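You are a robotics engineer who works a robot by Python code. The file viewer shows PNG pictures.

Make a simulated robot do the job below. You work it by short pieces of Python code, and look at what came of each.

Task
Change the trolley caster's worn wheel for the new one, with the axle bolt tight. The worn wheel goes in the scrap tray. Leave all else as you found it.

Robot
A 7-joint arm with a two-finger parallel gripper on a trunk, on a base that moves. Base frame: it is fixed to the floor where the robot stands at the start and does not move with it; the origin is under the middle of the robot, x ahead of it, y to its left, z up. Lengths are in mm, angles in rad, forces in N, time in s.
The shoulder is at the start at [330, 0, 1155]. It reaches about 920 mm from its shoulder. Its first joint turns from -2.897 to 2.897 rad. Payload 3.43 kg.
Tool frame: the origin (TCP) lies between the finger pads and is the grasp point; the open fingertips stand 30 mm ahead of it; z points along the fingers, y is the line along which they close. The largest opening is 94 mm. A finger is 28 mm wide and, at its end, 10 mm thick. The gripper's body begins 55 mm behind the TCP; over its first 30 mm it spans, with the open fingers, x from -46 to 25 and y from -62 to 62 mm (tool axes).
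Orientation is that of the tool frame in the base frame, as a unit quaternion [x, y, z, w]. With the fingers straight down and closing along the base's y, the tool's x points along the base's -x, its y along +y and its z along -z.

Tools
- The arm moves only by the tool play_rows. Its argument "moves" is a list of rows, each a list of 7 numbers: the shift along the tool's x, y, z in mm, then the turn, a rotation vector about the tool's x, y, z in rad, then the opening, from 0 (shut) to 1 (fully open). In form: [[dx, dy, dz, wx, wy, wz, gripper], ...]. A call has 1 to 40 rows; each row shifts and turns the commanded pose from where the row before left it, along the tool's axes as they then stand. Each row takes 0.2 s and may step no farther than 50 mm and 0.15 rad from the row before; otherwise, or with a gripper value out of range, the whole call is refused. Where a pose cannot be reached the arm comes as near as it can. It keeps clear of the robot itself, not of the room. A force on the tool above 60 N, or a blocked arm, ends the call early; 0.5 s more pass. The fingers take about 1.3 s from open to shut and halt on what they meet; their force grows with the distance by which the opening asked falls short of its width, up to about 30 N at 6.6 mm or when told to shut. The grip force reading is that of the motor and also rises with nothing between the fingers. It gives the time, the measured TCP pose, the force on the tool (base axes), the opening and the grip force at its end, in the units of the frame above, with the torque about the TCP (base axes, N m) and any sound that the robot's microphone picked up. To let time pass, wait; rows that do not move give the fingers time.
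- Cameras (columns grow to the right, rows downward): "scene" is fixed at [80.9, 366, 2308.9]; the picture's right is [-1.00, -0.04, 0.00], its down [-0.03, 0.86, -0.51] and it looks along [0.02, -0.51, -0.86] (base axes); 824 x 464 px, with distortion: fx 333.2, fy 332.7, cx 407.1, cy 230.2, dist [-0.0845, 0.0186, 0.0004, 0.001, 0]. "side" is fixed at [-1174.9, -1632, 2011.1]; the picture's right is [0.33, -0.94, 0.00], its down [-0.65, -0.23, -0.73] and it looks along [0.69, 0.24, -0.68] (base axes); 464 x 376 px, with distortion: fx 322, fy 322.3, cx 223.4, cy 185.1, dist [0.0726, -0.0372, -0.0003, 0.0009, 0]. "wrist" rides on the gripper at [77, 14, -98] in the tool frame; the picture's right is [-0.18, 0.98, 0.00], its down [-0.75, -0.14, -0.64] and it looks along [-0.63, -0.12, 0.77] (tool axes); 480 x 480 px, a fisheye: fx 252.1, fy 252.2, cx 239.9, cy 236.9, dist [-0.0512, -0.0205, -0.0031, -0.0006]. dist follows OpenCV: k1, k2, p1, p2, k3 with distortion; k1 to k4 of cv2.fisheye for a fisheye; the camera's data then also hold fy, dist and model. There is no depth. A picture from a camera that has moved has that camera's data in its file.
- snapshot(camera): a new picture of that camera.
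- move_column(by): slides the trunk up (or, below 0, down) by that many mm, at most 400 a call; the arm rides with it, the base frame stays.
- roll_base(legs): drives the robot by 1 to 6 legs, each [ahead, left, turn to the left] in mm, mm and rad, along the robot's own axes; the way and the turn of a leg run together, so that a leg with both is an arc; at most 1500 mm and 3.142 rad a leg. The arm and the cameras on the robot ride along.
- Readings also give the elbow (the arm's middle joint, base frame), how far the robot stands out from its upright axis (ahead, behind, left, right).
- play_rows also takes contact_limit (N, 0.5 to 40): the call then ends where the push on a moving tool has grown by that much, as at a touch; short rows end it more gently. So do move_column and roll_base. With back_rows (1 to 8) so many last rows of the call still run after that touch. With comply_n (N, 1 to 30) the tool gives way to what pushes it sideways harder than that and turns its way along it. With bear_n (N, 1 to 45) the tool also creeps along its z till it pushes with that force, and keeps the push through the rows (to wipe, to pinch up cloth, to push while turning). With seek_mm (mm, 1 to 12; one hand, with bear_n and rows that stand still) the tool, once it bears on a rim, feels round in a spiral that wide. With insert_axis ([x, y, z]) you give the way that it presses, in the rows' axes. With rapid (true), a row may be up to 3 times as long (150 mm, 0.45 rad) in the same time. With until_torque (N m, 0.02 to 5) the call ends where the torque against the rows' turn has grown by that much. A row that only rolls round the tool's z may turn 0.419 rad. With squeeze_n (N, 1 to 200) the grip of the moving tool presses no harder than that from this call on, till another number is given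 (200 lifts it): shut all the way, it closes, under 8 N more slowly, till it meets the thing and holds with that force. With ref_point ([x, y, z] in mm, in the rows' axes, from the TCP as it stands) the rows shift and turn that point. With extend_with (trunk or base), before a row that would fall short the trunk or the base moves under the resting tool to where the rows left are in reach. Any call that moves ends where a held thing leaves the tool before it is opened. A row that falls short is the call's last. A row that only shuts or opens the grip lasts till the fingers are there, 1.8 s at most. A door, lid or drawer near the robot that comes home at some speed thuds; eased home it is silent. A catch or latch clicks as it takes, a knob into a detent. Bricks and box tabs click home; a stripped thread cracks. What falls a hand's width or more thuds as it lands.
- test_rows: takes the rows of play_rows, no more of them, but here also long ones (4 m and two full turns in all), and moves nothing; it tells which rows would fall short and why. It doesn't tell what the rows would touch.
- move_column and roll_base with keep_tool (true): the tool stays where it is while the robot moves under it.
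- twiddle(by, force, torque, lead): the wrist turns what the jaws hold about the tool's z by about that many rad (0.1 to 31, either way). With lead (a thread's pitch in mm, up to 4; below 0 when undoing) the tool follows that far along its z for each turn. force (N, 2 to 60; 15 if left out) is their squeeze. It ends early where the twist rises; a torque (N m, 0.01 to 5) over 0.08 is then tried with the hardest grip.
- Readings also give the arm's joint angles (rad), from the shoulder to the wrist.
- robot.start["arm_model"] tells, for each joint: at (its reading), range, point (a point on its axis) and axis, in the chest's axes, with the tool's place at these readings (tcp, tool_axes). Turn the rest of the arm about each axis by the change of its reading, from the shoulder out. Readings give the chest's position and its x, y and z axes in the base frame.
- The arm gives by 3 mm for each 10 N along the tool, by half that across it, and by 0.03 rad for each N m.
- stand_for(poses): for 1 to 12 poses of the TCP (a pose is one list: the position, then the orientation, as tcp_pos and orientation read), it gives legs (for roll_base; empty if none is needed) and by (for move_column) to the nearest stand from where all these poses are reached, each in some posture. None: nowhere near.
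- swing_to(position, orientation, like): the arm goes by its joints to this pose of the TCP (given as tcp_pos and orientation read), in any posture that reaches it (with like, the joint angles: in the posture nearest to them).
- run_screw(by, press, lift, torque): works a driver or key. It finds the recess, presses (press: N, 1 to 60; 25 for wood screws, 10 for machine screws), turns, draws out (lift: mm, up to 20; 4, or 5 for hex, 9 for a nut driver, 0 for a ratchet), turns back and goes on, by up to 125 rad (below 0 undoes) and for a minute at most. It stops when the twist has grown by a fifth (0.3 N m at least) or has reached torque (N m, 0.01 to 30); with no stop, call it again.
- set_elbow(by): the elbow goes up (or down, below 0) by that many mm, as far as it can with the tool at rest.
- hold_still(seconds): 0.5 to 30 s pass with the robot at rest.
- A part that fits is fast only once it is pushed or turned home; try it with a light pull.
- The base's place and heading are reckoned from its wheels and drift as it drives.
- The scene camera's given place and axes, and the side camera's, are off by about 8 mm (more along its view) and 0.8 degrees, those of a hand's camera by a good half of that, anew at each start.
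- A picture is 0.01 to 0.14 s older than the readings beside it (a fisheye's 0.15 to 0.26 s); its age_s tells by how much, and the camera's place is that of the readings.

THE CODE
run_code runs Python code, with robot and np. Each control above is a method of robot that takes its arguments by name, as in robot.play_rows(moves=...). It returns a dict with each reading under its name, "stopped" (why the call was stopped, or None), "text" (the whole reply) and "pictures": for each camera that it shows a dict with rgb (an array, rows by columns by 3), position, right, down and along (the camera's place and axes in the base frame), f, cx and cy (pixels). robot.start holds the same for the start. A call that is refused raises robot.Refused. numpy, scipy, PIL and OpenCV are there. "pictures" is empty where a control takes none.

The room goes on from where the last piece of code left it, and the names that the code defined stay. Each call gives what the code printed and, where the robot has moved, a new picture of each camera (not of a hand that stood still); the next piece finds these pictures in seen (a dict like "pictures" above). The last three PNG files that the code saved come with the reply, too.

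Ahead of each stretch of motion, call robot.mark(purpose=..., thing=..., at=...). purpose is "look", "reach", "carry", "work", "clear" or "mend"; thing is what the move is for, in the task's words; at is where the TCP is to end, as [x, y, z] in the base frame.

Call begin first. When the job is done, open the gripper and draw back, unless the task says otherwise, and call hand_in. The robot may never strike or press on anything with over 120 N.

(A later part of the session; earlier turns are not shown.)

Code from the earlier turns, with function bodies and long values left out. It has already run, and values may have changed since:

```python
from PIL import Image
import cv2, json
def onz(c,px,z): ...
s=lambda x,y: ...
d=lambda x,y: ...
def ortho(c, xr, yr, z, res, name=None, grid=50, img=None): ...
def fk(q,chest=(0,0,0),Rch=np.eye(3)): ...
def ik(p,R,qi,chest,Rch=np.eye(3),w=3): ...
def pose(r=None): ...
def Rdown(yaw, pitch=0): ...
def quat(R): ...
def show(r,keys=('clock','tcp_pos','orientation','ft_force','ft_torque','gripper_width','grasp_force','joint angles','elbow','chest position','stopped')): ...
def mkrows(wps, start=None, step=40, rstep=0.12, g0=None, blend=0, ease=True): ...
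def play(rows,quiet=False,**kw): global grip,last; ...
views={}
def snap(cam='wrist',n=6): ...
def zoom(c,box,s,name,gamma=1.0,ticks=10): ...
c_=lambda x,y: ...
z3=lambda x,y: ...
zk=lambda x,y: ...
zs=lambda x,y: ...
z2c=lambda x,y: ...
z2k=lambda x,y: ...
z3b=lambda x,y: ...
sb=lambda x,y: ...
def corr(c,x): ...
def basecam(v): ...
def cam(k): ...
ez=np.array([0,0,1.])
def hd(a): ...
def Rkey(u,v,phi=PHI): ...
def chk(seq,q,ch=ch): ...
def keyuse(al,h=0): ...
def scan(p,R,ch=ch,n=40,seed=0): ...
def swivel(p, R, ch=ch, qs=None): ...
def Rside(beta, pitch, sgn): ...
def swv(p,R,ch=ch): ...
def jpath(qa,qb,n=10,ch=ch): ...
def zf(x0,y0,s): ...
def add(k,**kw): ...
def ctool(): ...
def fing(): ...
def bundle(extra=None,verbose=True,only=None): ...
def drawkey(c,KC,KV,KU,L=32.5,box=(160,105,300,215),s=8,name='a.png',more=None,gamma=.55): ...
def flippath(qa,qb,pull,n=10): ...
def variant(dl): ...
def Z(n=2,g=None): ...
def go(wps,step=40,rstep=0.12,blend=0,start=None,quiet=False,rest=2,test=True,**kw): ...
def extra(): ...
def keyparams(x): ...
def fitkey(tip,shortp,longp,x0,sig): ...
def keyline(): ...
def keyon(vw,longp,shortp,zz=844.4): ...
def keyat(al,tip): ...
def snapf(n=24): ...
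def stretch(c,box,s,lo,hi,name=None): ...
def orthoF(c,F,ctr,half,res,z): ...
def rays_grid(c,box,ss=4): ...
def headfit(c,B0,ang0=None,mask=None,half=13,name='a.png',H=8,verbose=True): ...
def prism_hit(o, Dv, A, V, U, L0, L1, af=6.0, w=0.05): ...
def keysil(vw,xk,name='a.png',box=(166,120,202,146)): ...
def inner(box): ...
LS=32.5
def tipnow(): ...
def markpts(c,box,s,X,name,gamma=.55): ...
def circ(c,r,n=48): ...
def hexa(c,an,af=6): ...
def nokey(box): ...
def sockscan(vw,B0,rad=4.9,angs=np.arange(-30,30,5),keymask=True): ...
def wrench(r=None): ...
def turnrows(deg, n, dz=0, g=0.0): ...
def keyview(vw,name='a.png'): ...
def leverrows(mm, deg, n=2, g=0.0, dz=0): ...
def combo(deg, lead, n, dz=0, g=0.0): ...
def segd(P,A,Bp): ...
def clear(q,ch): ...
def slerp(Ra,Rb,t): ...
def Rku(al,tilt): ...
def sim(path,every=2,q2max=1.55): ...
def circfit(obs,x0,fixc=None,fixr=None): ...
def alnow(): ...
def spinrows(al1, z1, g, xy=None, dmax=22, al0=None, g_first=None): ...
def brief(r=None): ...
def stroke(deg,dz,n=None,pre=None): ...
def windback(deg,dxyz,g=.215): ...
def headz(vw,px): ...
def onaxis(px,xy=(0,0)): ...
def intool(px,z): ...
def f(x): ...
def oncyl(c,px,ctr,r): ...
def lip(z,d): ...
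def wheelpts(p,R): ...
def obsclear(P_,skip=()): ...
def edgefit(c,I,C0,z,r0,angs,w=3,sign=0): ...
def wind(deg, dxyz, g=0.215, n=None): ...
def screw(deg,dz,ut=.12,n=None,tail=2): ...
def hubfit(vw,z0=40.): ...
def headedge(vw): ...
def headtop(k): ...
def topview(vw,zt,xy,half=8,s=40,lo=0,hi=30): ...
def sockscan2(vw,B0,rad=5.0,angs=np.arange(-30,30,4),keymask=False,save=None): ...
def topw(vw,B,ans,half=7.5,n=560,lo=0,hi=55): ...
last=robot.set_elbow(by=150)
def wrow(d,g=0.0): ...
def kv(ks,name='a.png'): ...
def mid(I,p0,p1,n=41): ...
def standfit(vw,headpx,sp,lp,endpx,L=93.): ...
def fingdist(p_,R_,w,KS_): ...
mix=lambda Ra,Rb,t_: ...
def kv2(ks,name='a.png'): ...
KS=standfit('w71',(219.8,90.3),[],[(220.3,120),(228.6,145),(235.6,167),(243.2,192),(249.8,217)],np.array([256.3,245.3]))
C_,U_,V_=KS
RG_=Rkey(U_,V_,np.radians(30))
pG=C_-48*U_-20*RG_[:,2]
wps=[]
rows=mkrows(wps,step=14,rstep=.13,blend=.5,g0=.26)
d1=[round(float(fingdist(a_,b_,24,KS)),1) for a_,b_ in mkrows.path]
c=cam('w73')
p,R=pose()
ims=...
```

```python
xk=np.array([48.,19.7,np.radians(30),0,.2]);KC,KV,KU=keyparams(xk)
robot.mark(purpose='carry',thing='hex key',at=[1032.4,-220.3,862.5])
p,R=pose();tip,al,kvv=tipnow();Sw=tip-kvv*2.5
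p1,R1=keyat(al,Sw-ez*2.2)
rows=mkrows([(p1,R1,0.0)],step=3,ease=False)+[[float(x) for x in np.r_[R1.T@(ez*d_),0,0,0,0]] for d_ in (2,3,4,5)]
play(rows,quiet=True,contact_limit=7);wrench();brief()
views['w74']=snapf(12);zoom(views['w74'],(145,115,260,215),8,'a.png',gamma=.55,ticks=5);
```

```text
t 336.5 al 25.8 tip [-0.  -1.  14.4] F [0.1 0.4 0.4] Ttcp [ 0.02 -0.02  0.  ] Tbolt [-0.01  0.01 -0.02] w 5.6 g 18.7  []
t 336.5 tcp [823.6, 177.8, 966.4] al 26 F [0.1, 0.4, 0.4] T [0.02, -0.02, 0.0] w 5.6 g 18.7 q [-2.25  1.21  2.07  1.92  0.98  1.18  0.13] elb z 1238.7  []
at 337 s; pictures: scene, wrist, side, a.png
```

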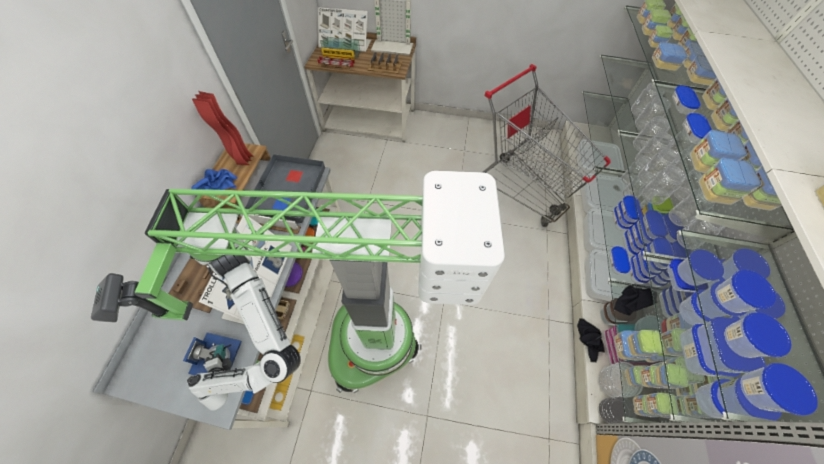

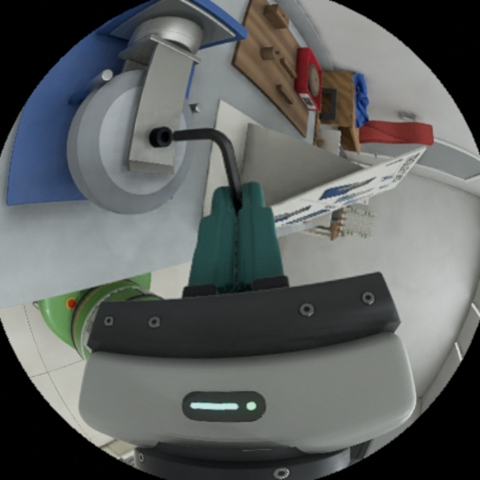

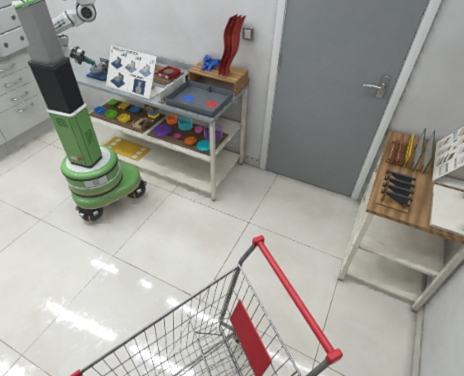

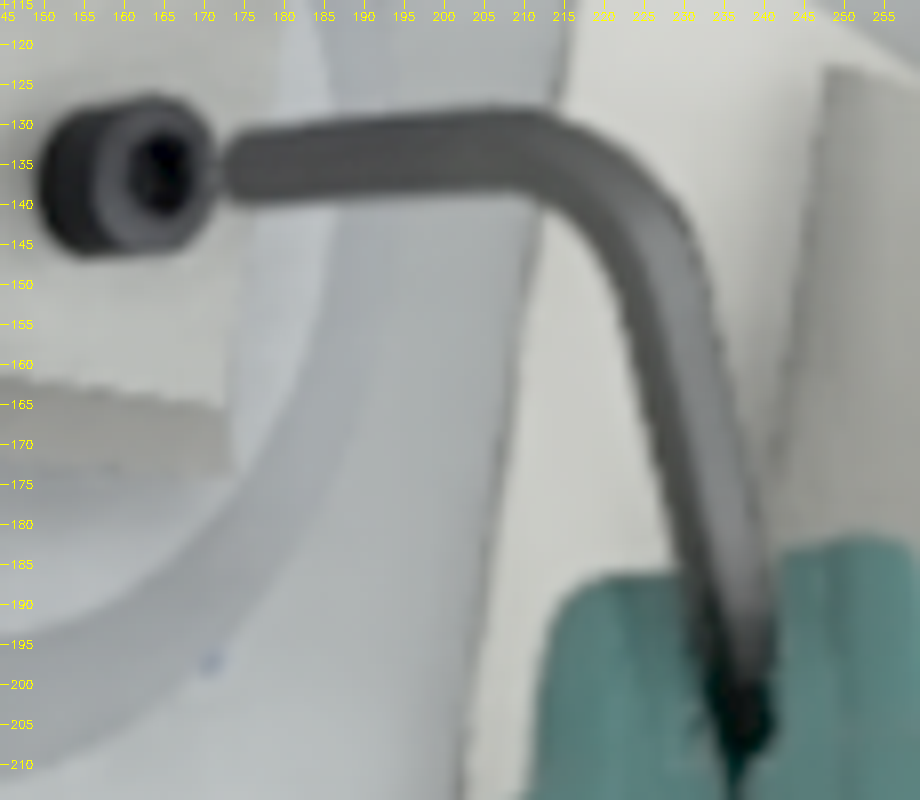

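```python
Rk=Rku(-12,30);kc2=np.array([1081.6,-221.2,844.4]);pk=kc2-Rk@KC;print(pk)
p,R=pose()
wps=[(p+np.array([4,2,28.]),R,0),(np.array([895,183,1006.]),Rku(24,-40),0),(np.array([1042,125,1002.]),Rku(12,-8),0),(np.array([1070,-115,968.]),Rku(-7,18),0),(pk+ez*50,Rk,0),(pk+ez*8,Rk,0)]
rows=mkrows(wps,step=30,rstep=.1,blend=1.1);sim(mkrows.path,2)
kp=np.array([[a_+b_@x_ for x_ in (KC,KC+LS*KV,KC-95*KU,np.array([0,0,30.]))] for a_,b_ in mkrows.path])
print(obsclear(kp[1:].reshape(-1,3),skip=('newwheel','bolt')))
t=robot.test_rows(moves=rows)['text'];print(len(rows),t)
```

```text
[1032.637 -220.686  861.561]
0 [826. 179. 981.] [-2.26  1.23  2.05  1.94  0.96  1.18  0.12] 0.0 elb [ 468.  233. 1249.] wr [ 748.  339. 1082.] [318, 289, 213, 151, 236, 103]
2 [855. 181. 999.] [-2.17  1.32  2.03  2.05  1.07  1.07 -0.06] 0.0 elb [ 487.  257. 1278.] wr [ 787.  327. 1126.] [318, 277, 205, 149, 230, 110]
4 [ 894.  180. 1005.] [-2.03  1.39  2.04  2.14  1.28  0.95 -0.3 ] 0.0 elb [ 528.  284. 1305.] wr [ 839.  303. 1159.] [318, 249, 185, 142, 215, 121]
6 [ 939.  166. 1005.] [-1.86  1.43  2.05  2.2   1.53  0.92 -0.57] 0.0 elb [ 588.  304. 1319.] wr [ 901.  262. 1182.] [318, 209, 152, 127, 191, 130]
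8 [ 987.  147. 1004.] [-1.66  1.45  2.05  2.19  1.73  0.99 -0.8 ] 0.0 elb [ 660.  312. 1324.] wr [ 964.  213. 1196.] [313, 179, 128, 118, 179, 142]
10 [1031.  125. 1002.] [-1.45  1.46  2.05  2.15  1.85  1.09 -0.97] 0.0 elb [ 736.  305. 1329.] wr [1022.  159. 1203.] [296, 163, 119, 121, 182, 146]
12 [1048.   77.  995.] [-1.29  1.44  2.08  2.17  1.97  1.19 -1.13] 0.0 elb [ 792.  287. 1321.] wr [1044.   87. 1200.] [276, 135, 96, 102, 167, 132]
14 [1054.   20.  987.] [-1.12  1.41  2.11  2.2   2.07  1.3  -1.27] 0.0 elb [ 847.  258. 1308.] wr [1051.    8. 1192.] [248, 114, 84, 94, 161, 126]
16 [1061.  -37.  979.] [-0.92  1.38  2.11  2.17  2.11  1.42 -1.38] 0.0 elb [ 903.  213. 1297.] wr [1057.  -71. 1181.] [214, 109, 97, 108, 176, 141]
18 [1067.  -94.  970.] [-0.71  1.34  2.11  2.1   2.1   1.52 -1.45] 0.0 elb [ 952.  154. 1286.] wr [1060. -149. 1168.] [179, 115, 111, 123, 191, 158]
20 [1059. -146.  951.] [-0.52  1.29  2.12  2.02  2.11  1.61 -1.53] 0.0 elb [ 981.   92. 1268.] wr [1048. -220. 1142.] [147, 111, 109, 122, 192, 166]
22 [1042. -195.  925.] [-0.33  1.23  2.13  1.92  2.11  1.68 -1.6 ] 0.0 elb [ 995.   27. 1244.] wr [1024. -286. 1108.] [119, 95, 96, 115, 188, 170]
24 [1033. -221.  884.] [-0.21  1.16  2.16  1.77  2.13  1.66 -1.61] 0.0 elb [ 991.  -17. 1219.] wr [1011. -321. 1062.] [97, 77, 90, 125, 200, 186]
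25 [1033. -221.  870.] [-0.2   1.14  2.18  1.73  2.14  1.64 -1.6 ] 0.0 elb [ 988.  -21. 1213.] wr [1011. -321. 1047.] [91, 71, 93, 132, 207, 193]
{'upright': 30, 'fork': 32, 'card': 128}
26 every row is in reach
at 337 s; pictures: scene, wrist, side
```

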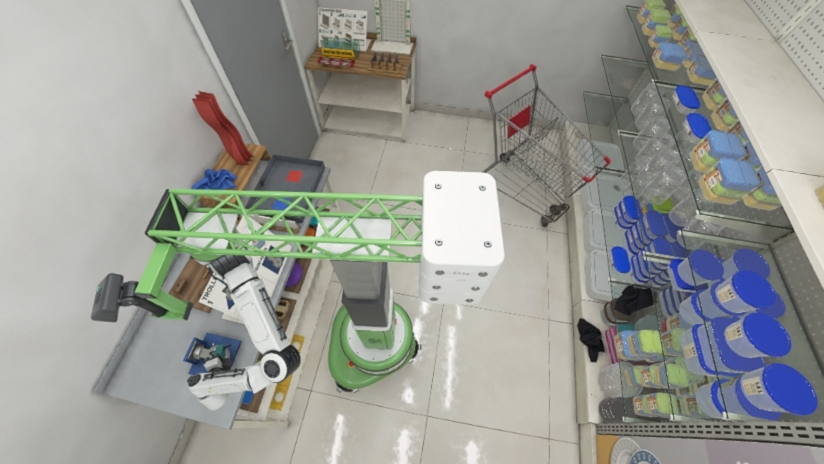

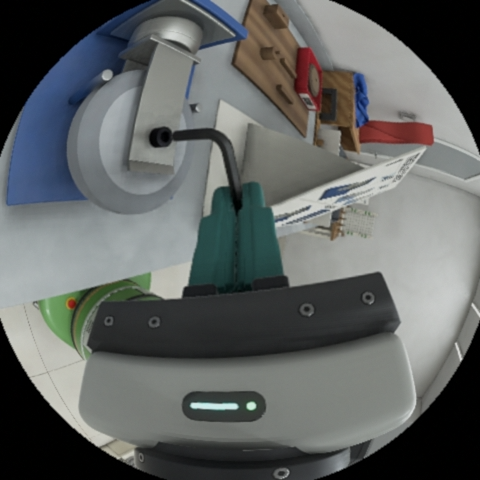

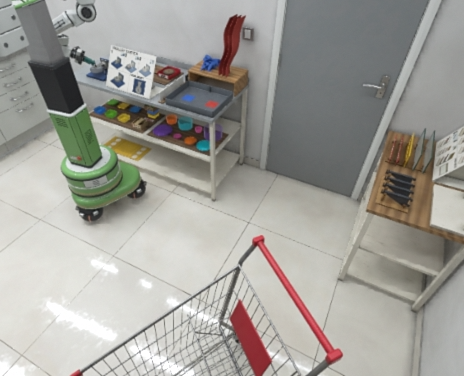

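```python
play(rows,quiet=True);brief()
if not last['stopped']:
    p,R=pose();d_=pk-p;print(d_)
    play([wrow([d_[0]*.6,d_[1]*.6,d_[2]*.5]),wrow([0,0,d_[2]*.3]),wrow([0,0,d_[2]*.2]),wrow([0,0,-.5])],quiet=True,contact_limit=3);brief()
views['w75']=snapf(12)
ims=[zoom(views[k],(150,100,300,250),6,None,gamma=.6,ticks=10) for k in ['w62','w75']]
Image.fromarray(np.hstack(ims)).save('a.png')
```

```text
t 342.1 tcp [1031.7, -222.7, 870.2] al -12 F [0.0, -0.3, -0.3] T [-0.01, 0.01, -0.04] w 5.6 g 18.5 q [-0.18  1.14  2.18  1.74  2.14  1.64 -1.61] elb z 1211.2  []
[ 0.937  2.014 -8.639]
t 343.4 tcp [1031.2, -221.8, 860.6] al -12 F [-1.1, 2.1, 1.2] T [0.05, 0.0, -0.01] w 5.6 g 18.2 q [-0.18  1.13  2.19  1.71  2.15  1.62 -1.6 ] elb z 1210.9 stopped in row 4: the force on the tool changed by as much as was asked; the commanded pose now lies on the row's line, as far along as the tool got []
at 343 s; pictures: scene, wrist, side, a.png
```

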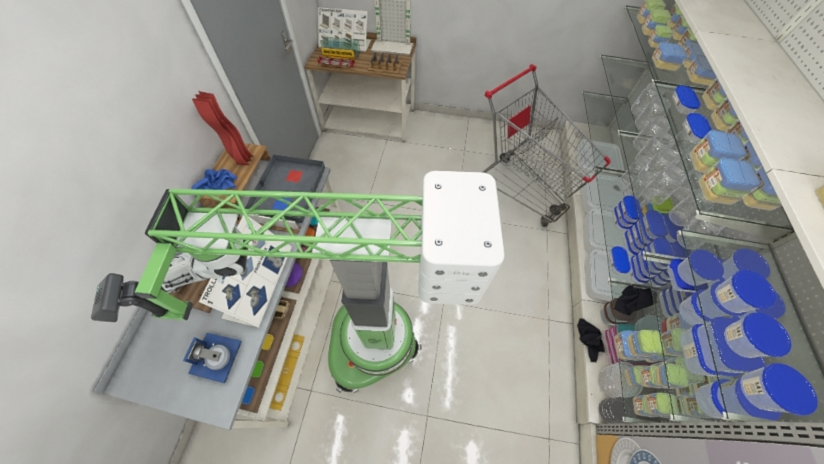

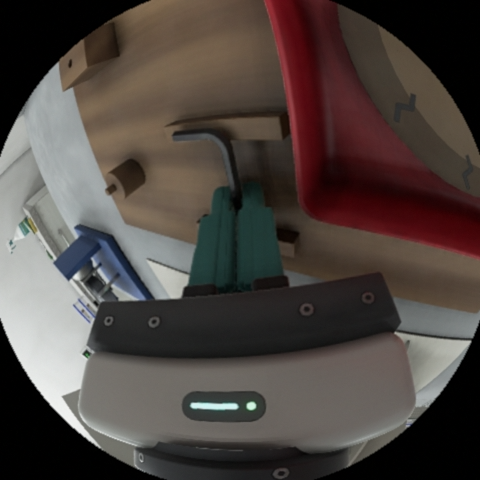

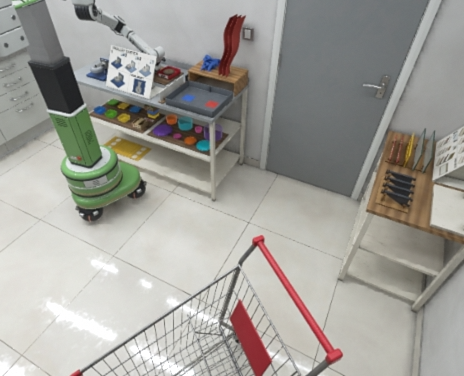

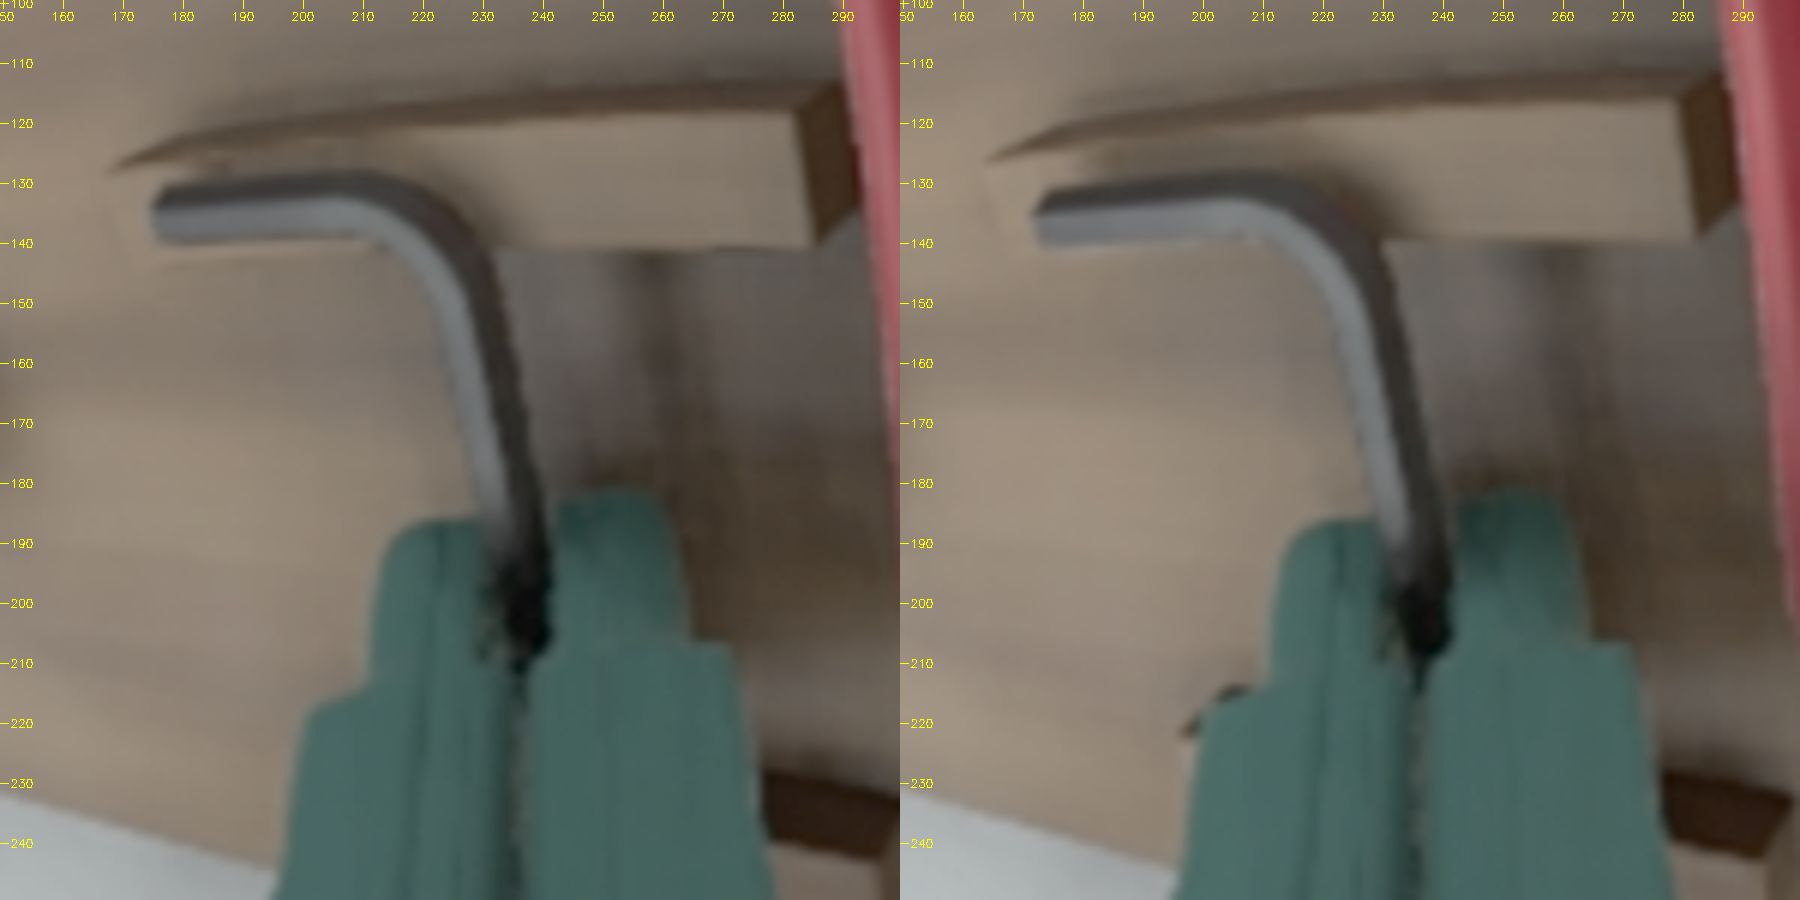

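```python
p,R=pose();pe=np.array([1055.,-205.,1010.]);robot.mark(purpose='clear',thing='hex key',at=[float(x) for x in pe])
r0=[[0,0,-.6,0,0,0,.13],[0,0,0,0,0,0,.13],[0,0,-6,0,0,0,.13],[0,0,-12,0,0,0,.13]]
ps=p-R[:,2]*18.6
rows=r0+mkrows([(p-R[:,2]*50,R,.3),(pe,Rku(-12,12),1.0)],start=(ps,R),step=30,blend=1.0,g0=.13)+Z(4,1.0)
sim(mkrows.path,2);print(np.round([r_[6] for r_ in rows],2))
t=robot.test_rows(moves=rows)['text'];print(t)
if t.startswith('every'):
    play(rows,quiet=True);brief()
    views['w76']=snapf(16);Image.fromarray(views['w76']['rgb']).resize((1100,1100),Image.BICUBIC).save('a.png')
    s_=snap('scene',10);zoom(s_,(90,140,340,440),4,'b.png',gamma=.8,ticks=0)
    d_=snap('side',10);zoom(d_,(60,20,260,150),6,'c.png',gamma=.8,ticks=0)
```

```text
0 [1028. -238.  890.] [-0.17  1.16  2.14  1.77  2.11  1.68 -1.63] 0.0 elb [ 993.  -32. 1220.] wr [1005. -339. 1067.] [100, 78, 86, 120, 195, 181]
2 [1036. -231.  943.] [-0.29  1.24  2.07  1.94  2.07  1.67 -1.61] 0.0 elb [1000.   11. 1249.] wr [1019. -311. 1131.] [125, 105, 96, 110, 182, 161]
4 [1051. -210.  997.] [-0.46  1.31  1.98  2.09  2.02  1.62 -1.52] 0.0 elb [ 993.   71. 1277.] wr [1041. -260. 1195.] [152, 139, 114, 123, 190, 152]
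5 [1055. -205. 1010.] [-0.5   1.32  1.95  2.12  2.    1.6  -1.49] 0.0 elb [ 990.   85. 1283.] wr [1046. -247. 1211.] [159, 146, 121, 126, 194, 153]
[0.13 0.13 0.13 0.13 0.21 0.38 0.56 0.73 0.91 1.   1.   1.   1.   1.  ]
every row is in reach
t 347.0 tcp [1058.1, -203.7, 1010.1] al -12 F [-0.06, 0.15, 0.03] T [-0.01, 0.03, 0.01] w 94.0 g 0.1 q [-0.49  1.33  1.95  2.11  1.99  1.59 -1.48] elb z 1285.4  []
at 347 s; pictures: scene, wrist, side, a.png, b.png, c.png
```

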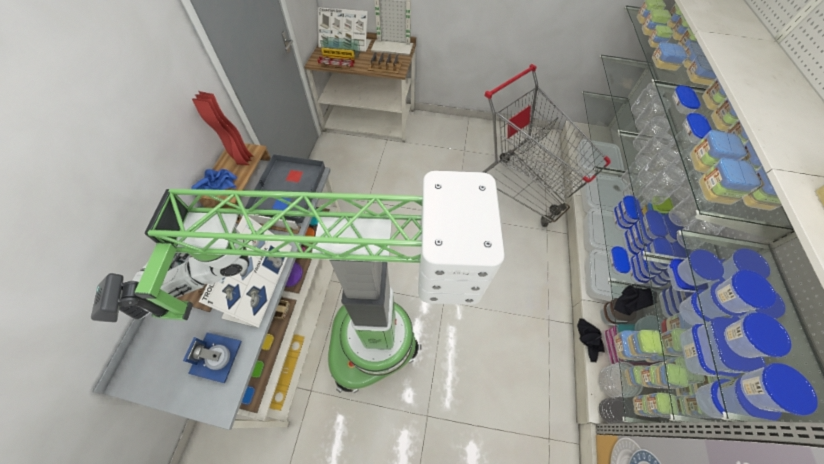

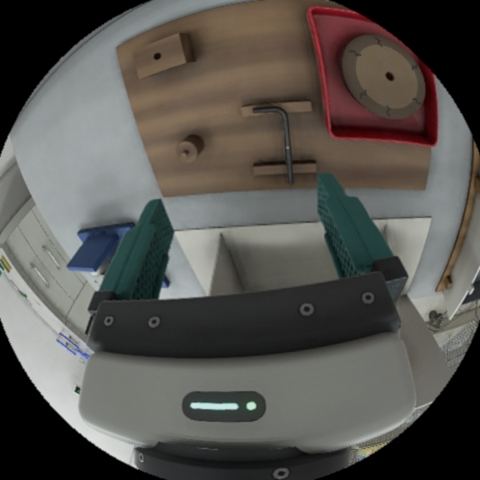

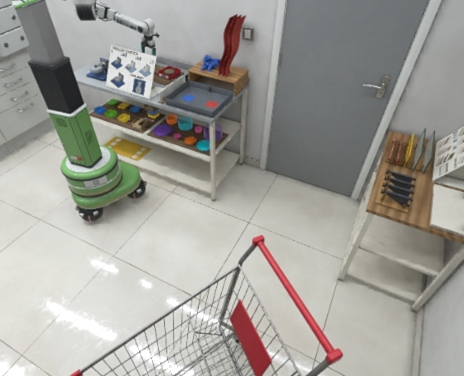

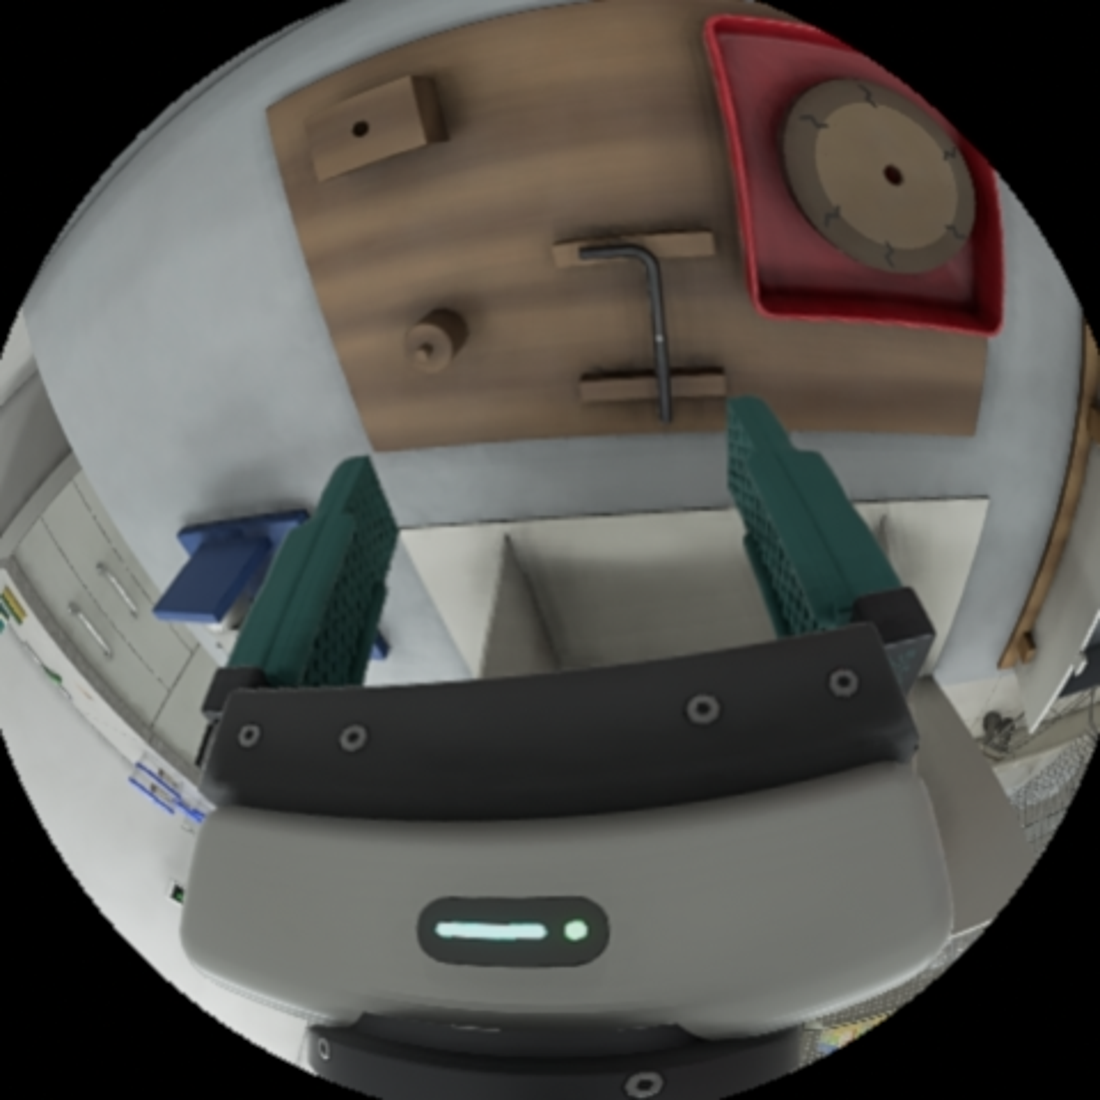

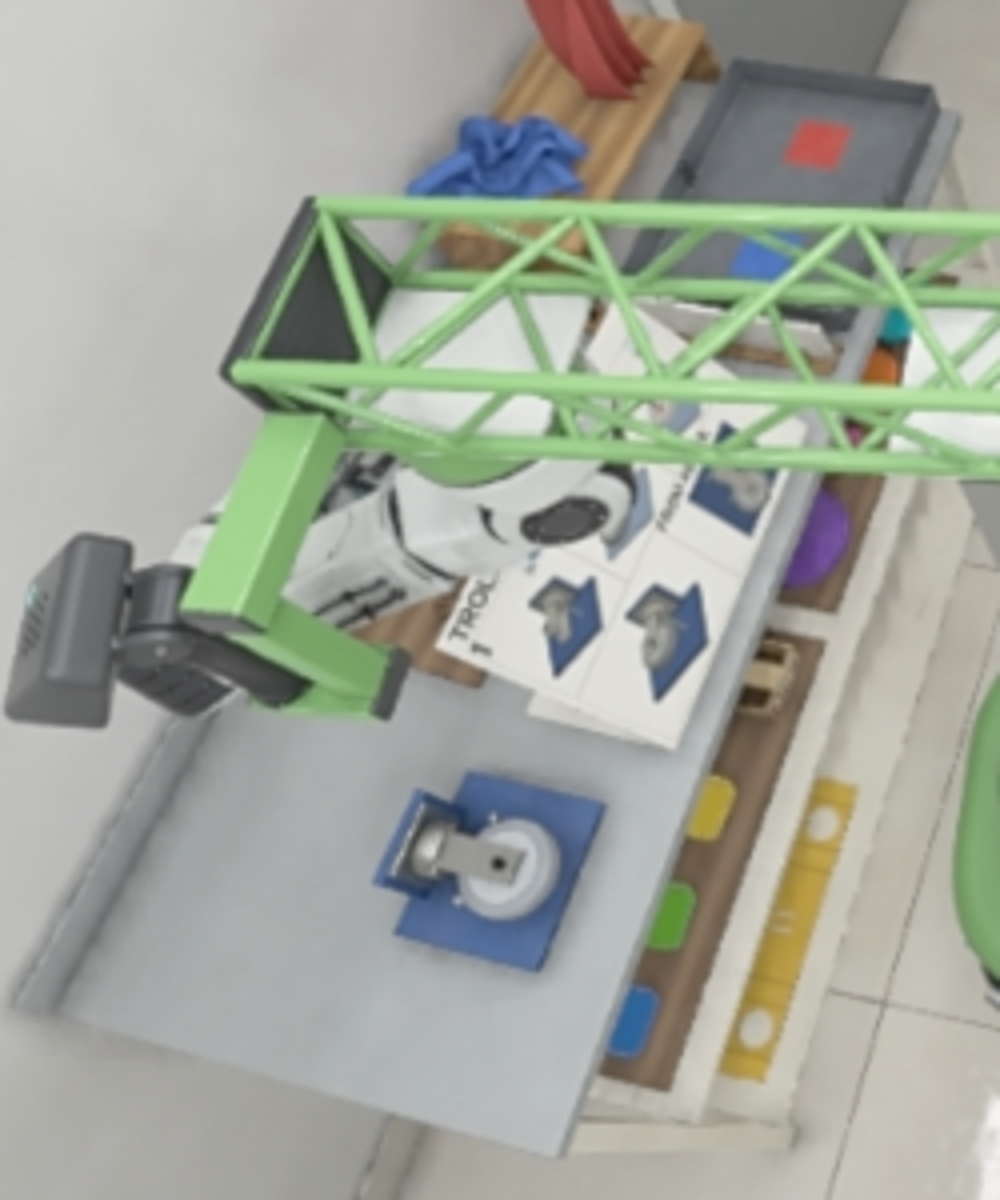

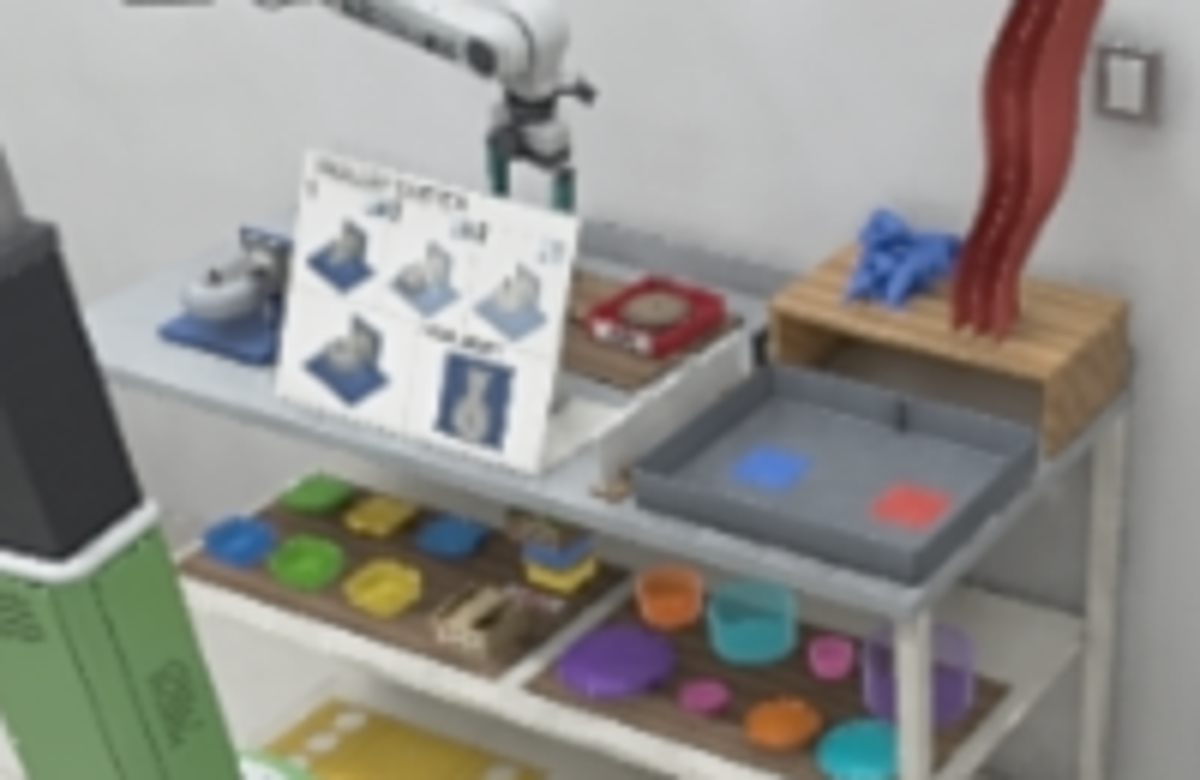

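```python
a0=zoom(robot.start['pictures']['side'],(60,10,270,180),4.5,None,gamma=.8,ticks=0);a1=zoom(d_,(60,10,270,180),4.5,None,gamma=.8,ticks=0)
Image.fromarray(np.hstack([a0,a1])).save('cmp.png')
```

```text
at 347 s; pictures: cmp.png
```

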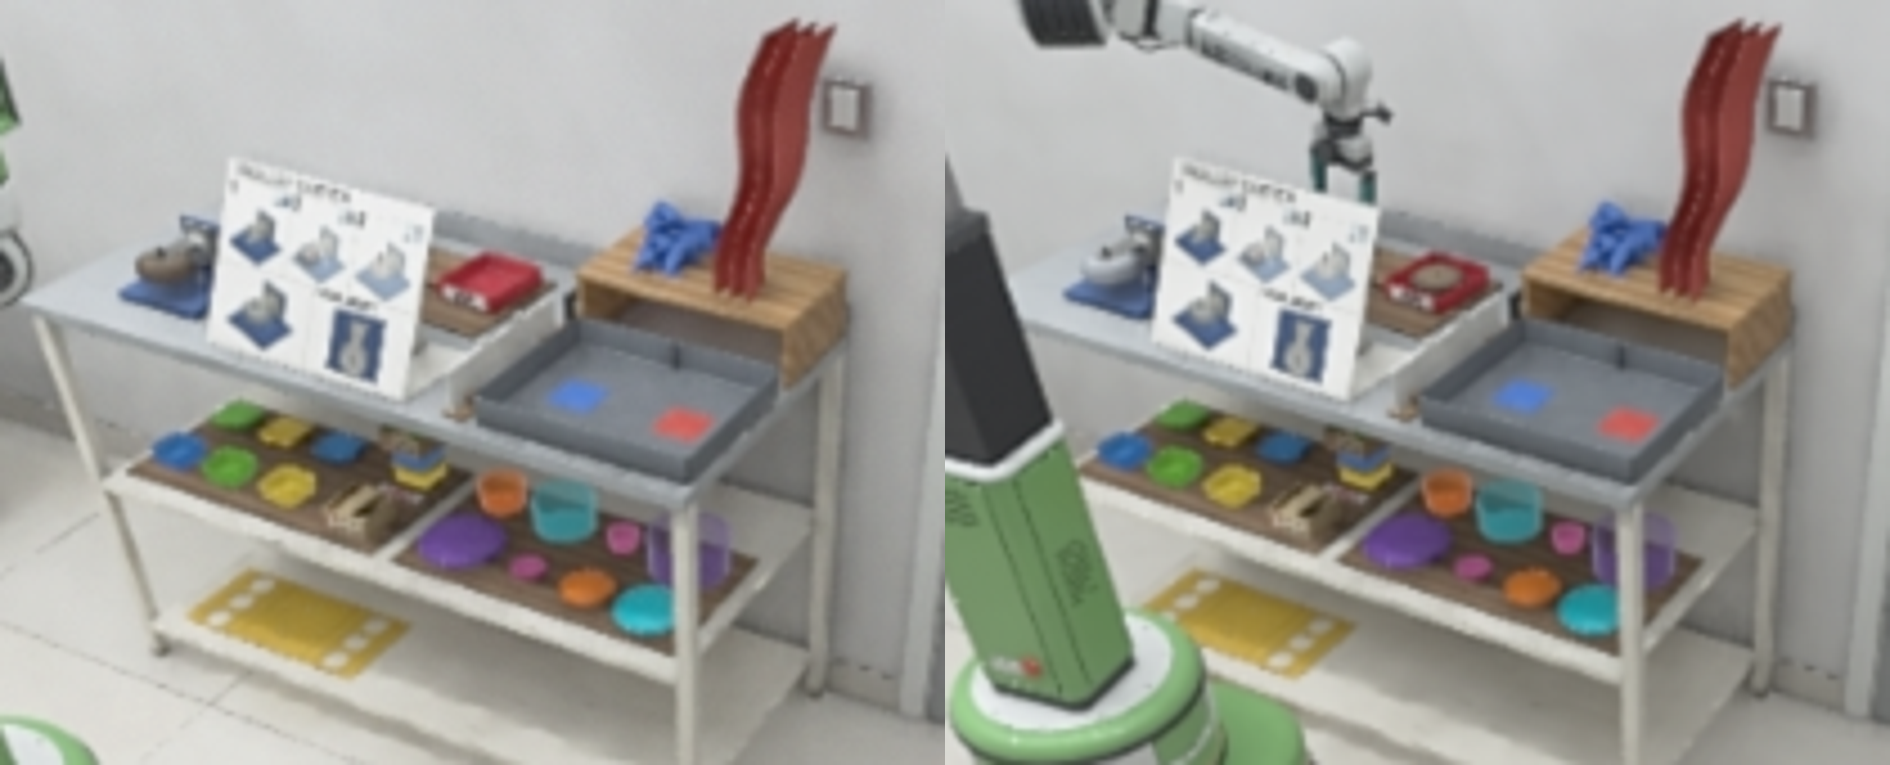

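Request:
hand_in()

```text
Handed in.
```

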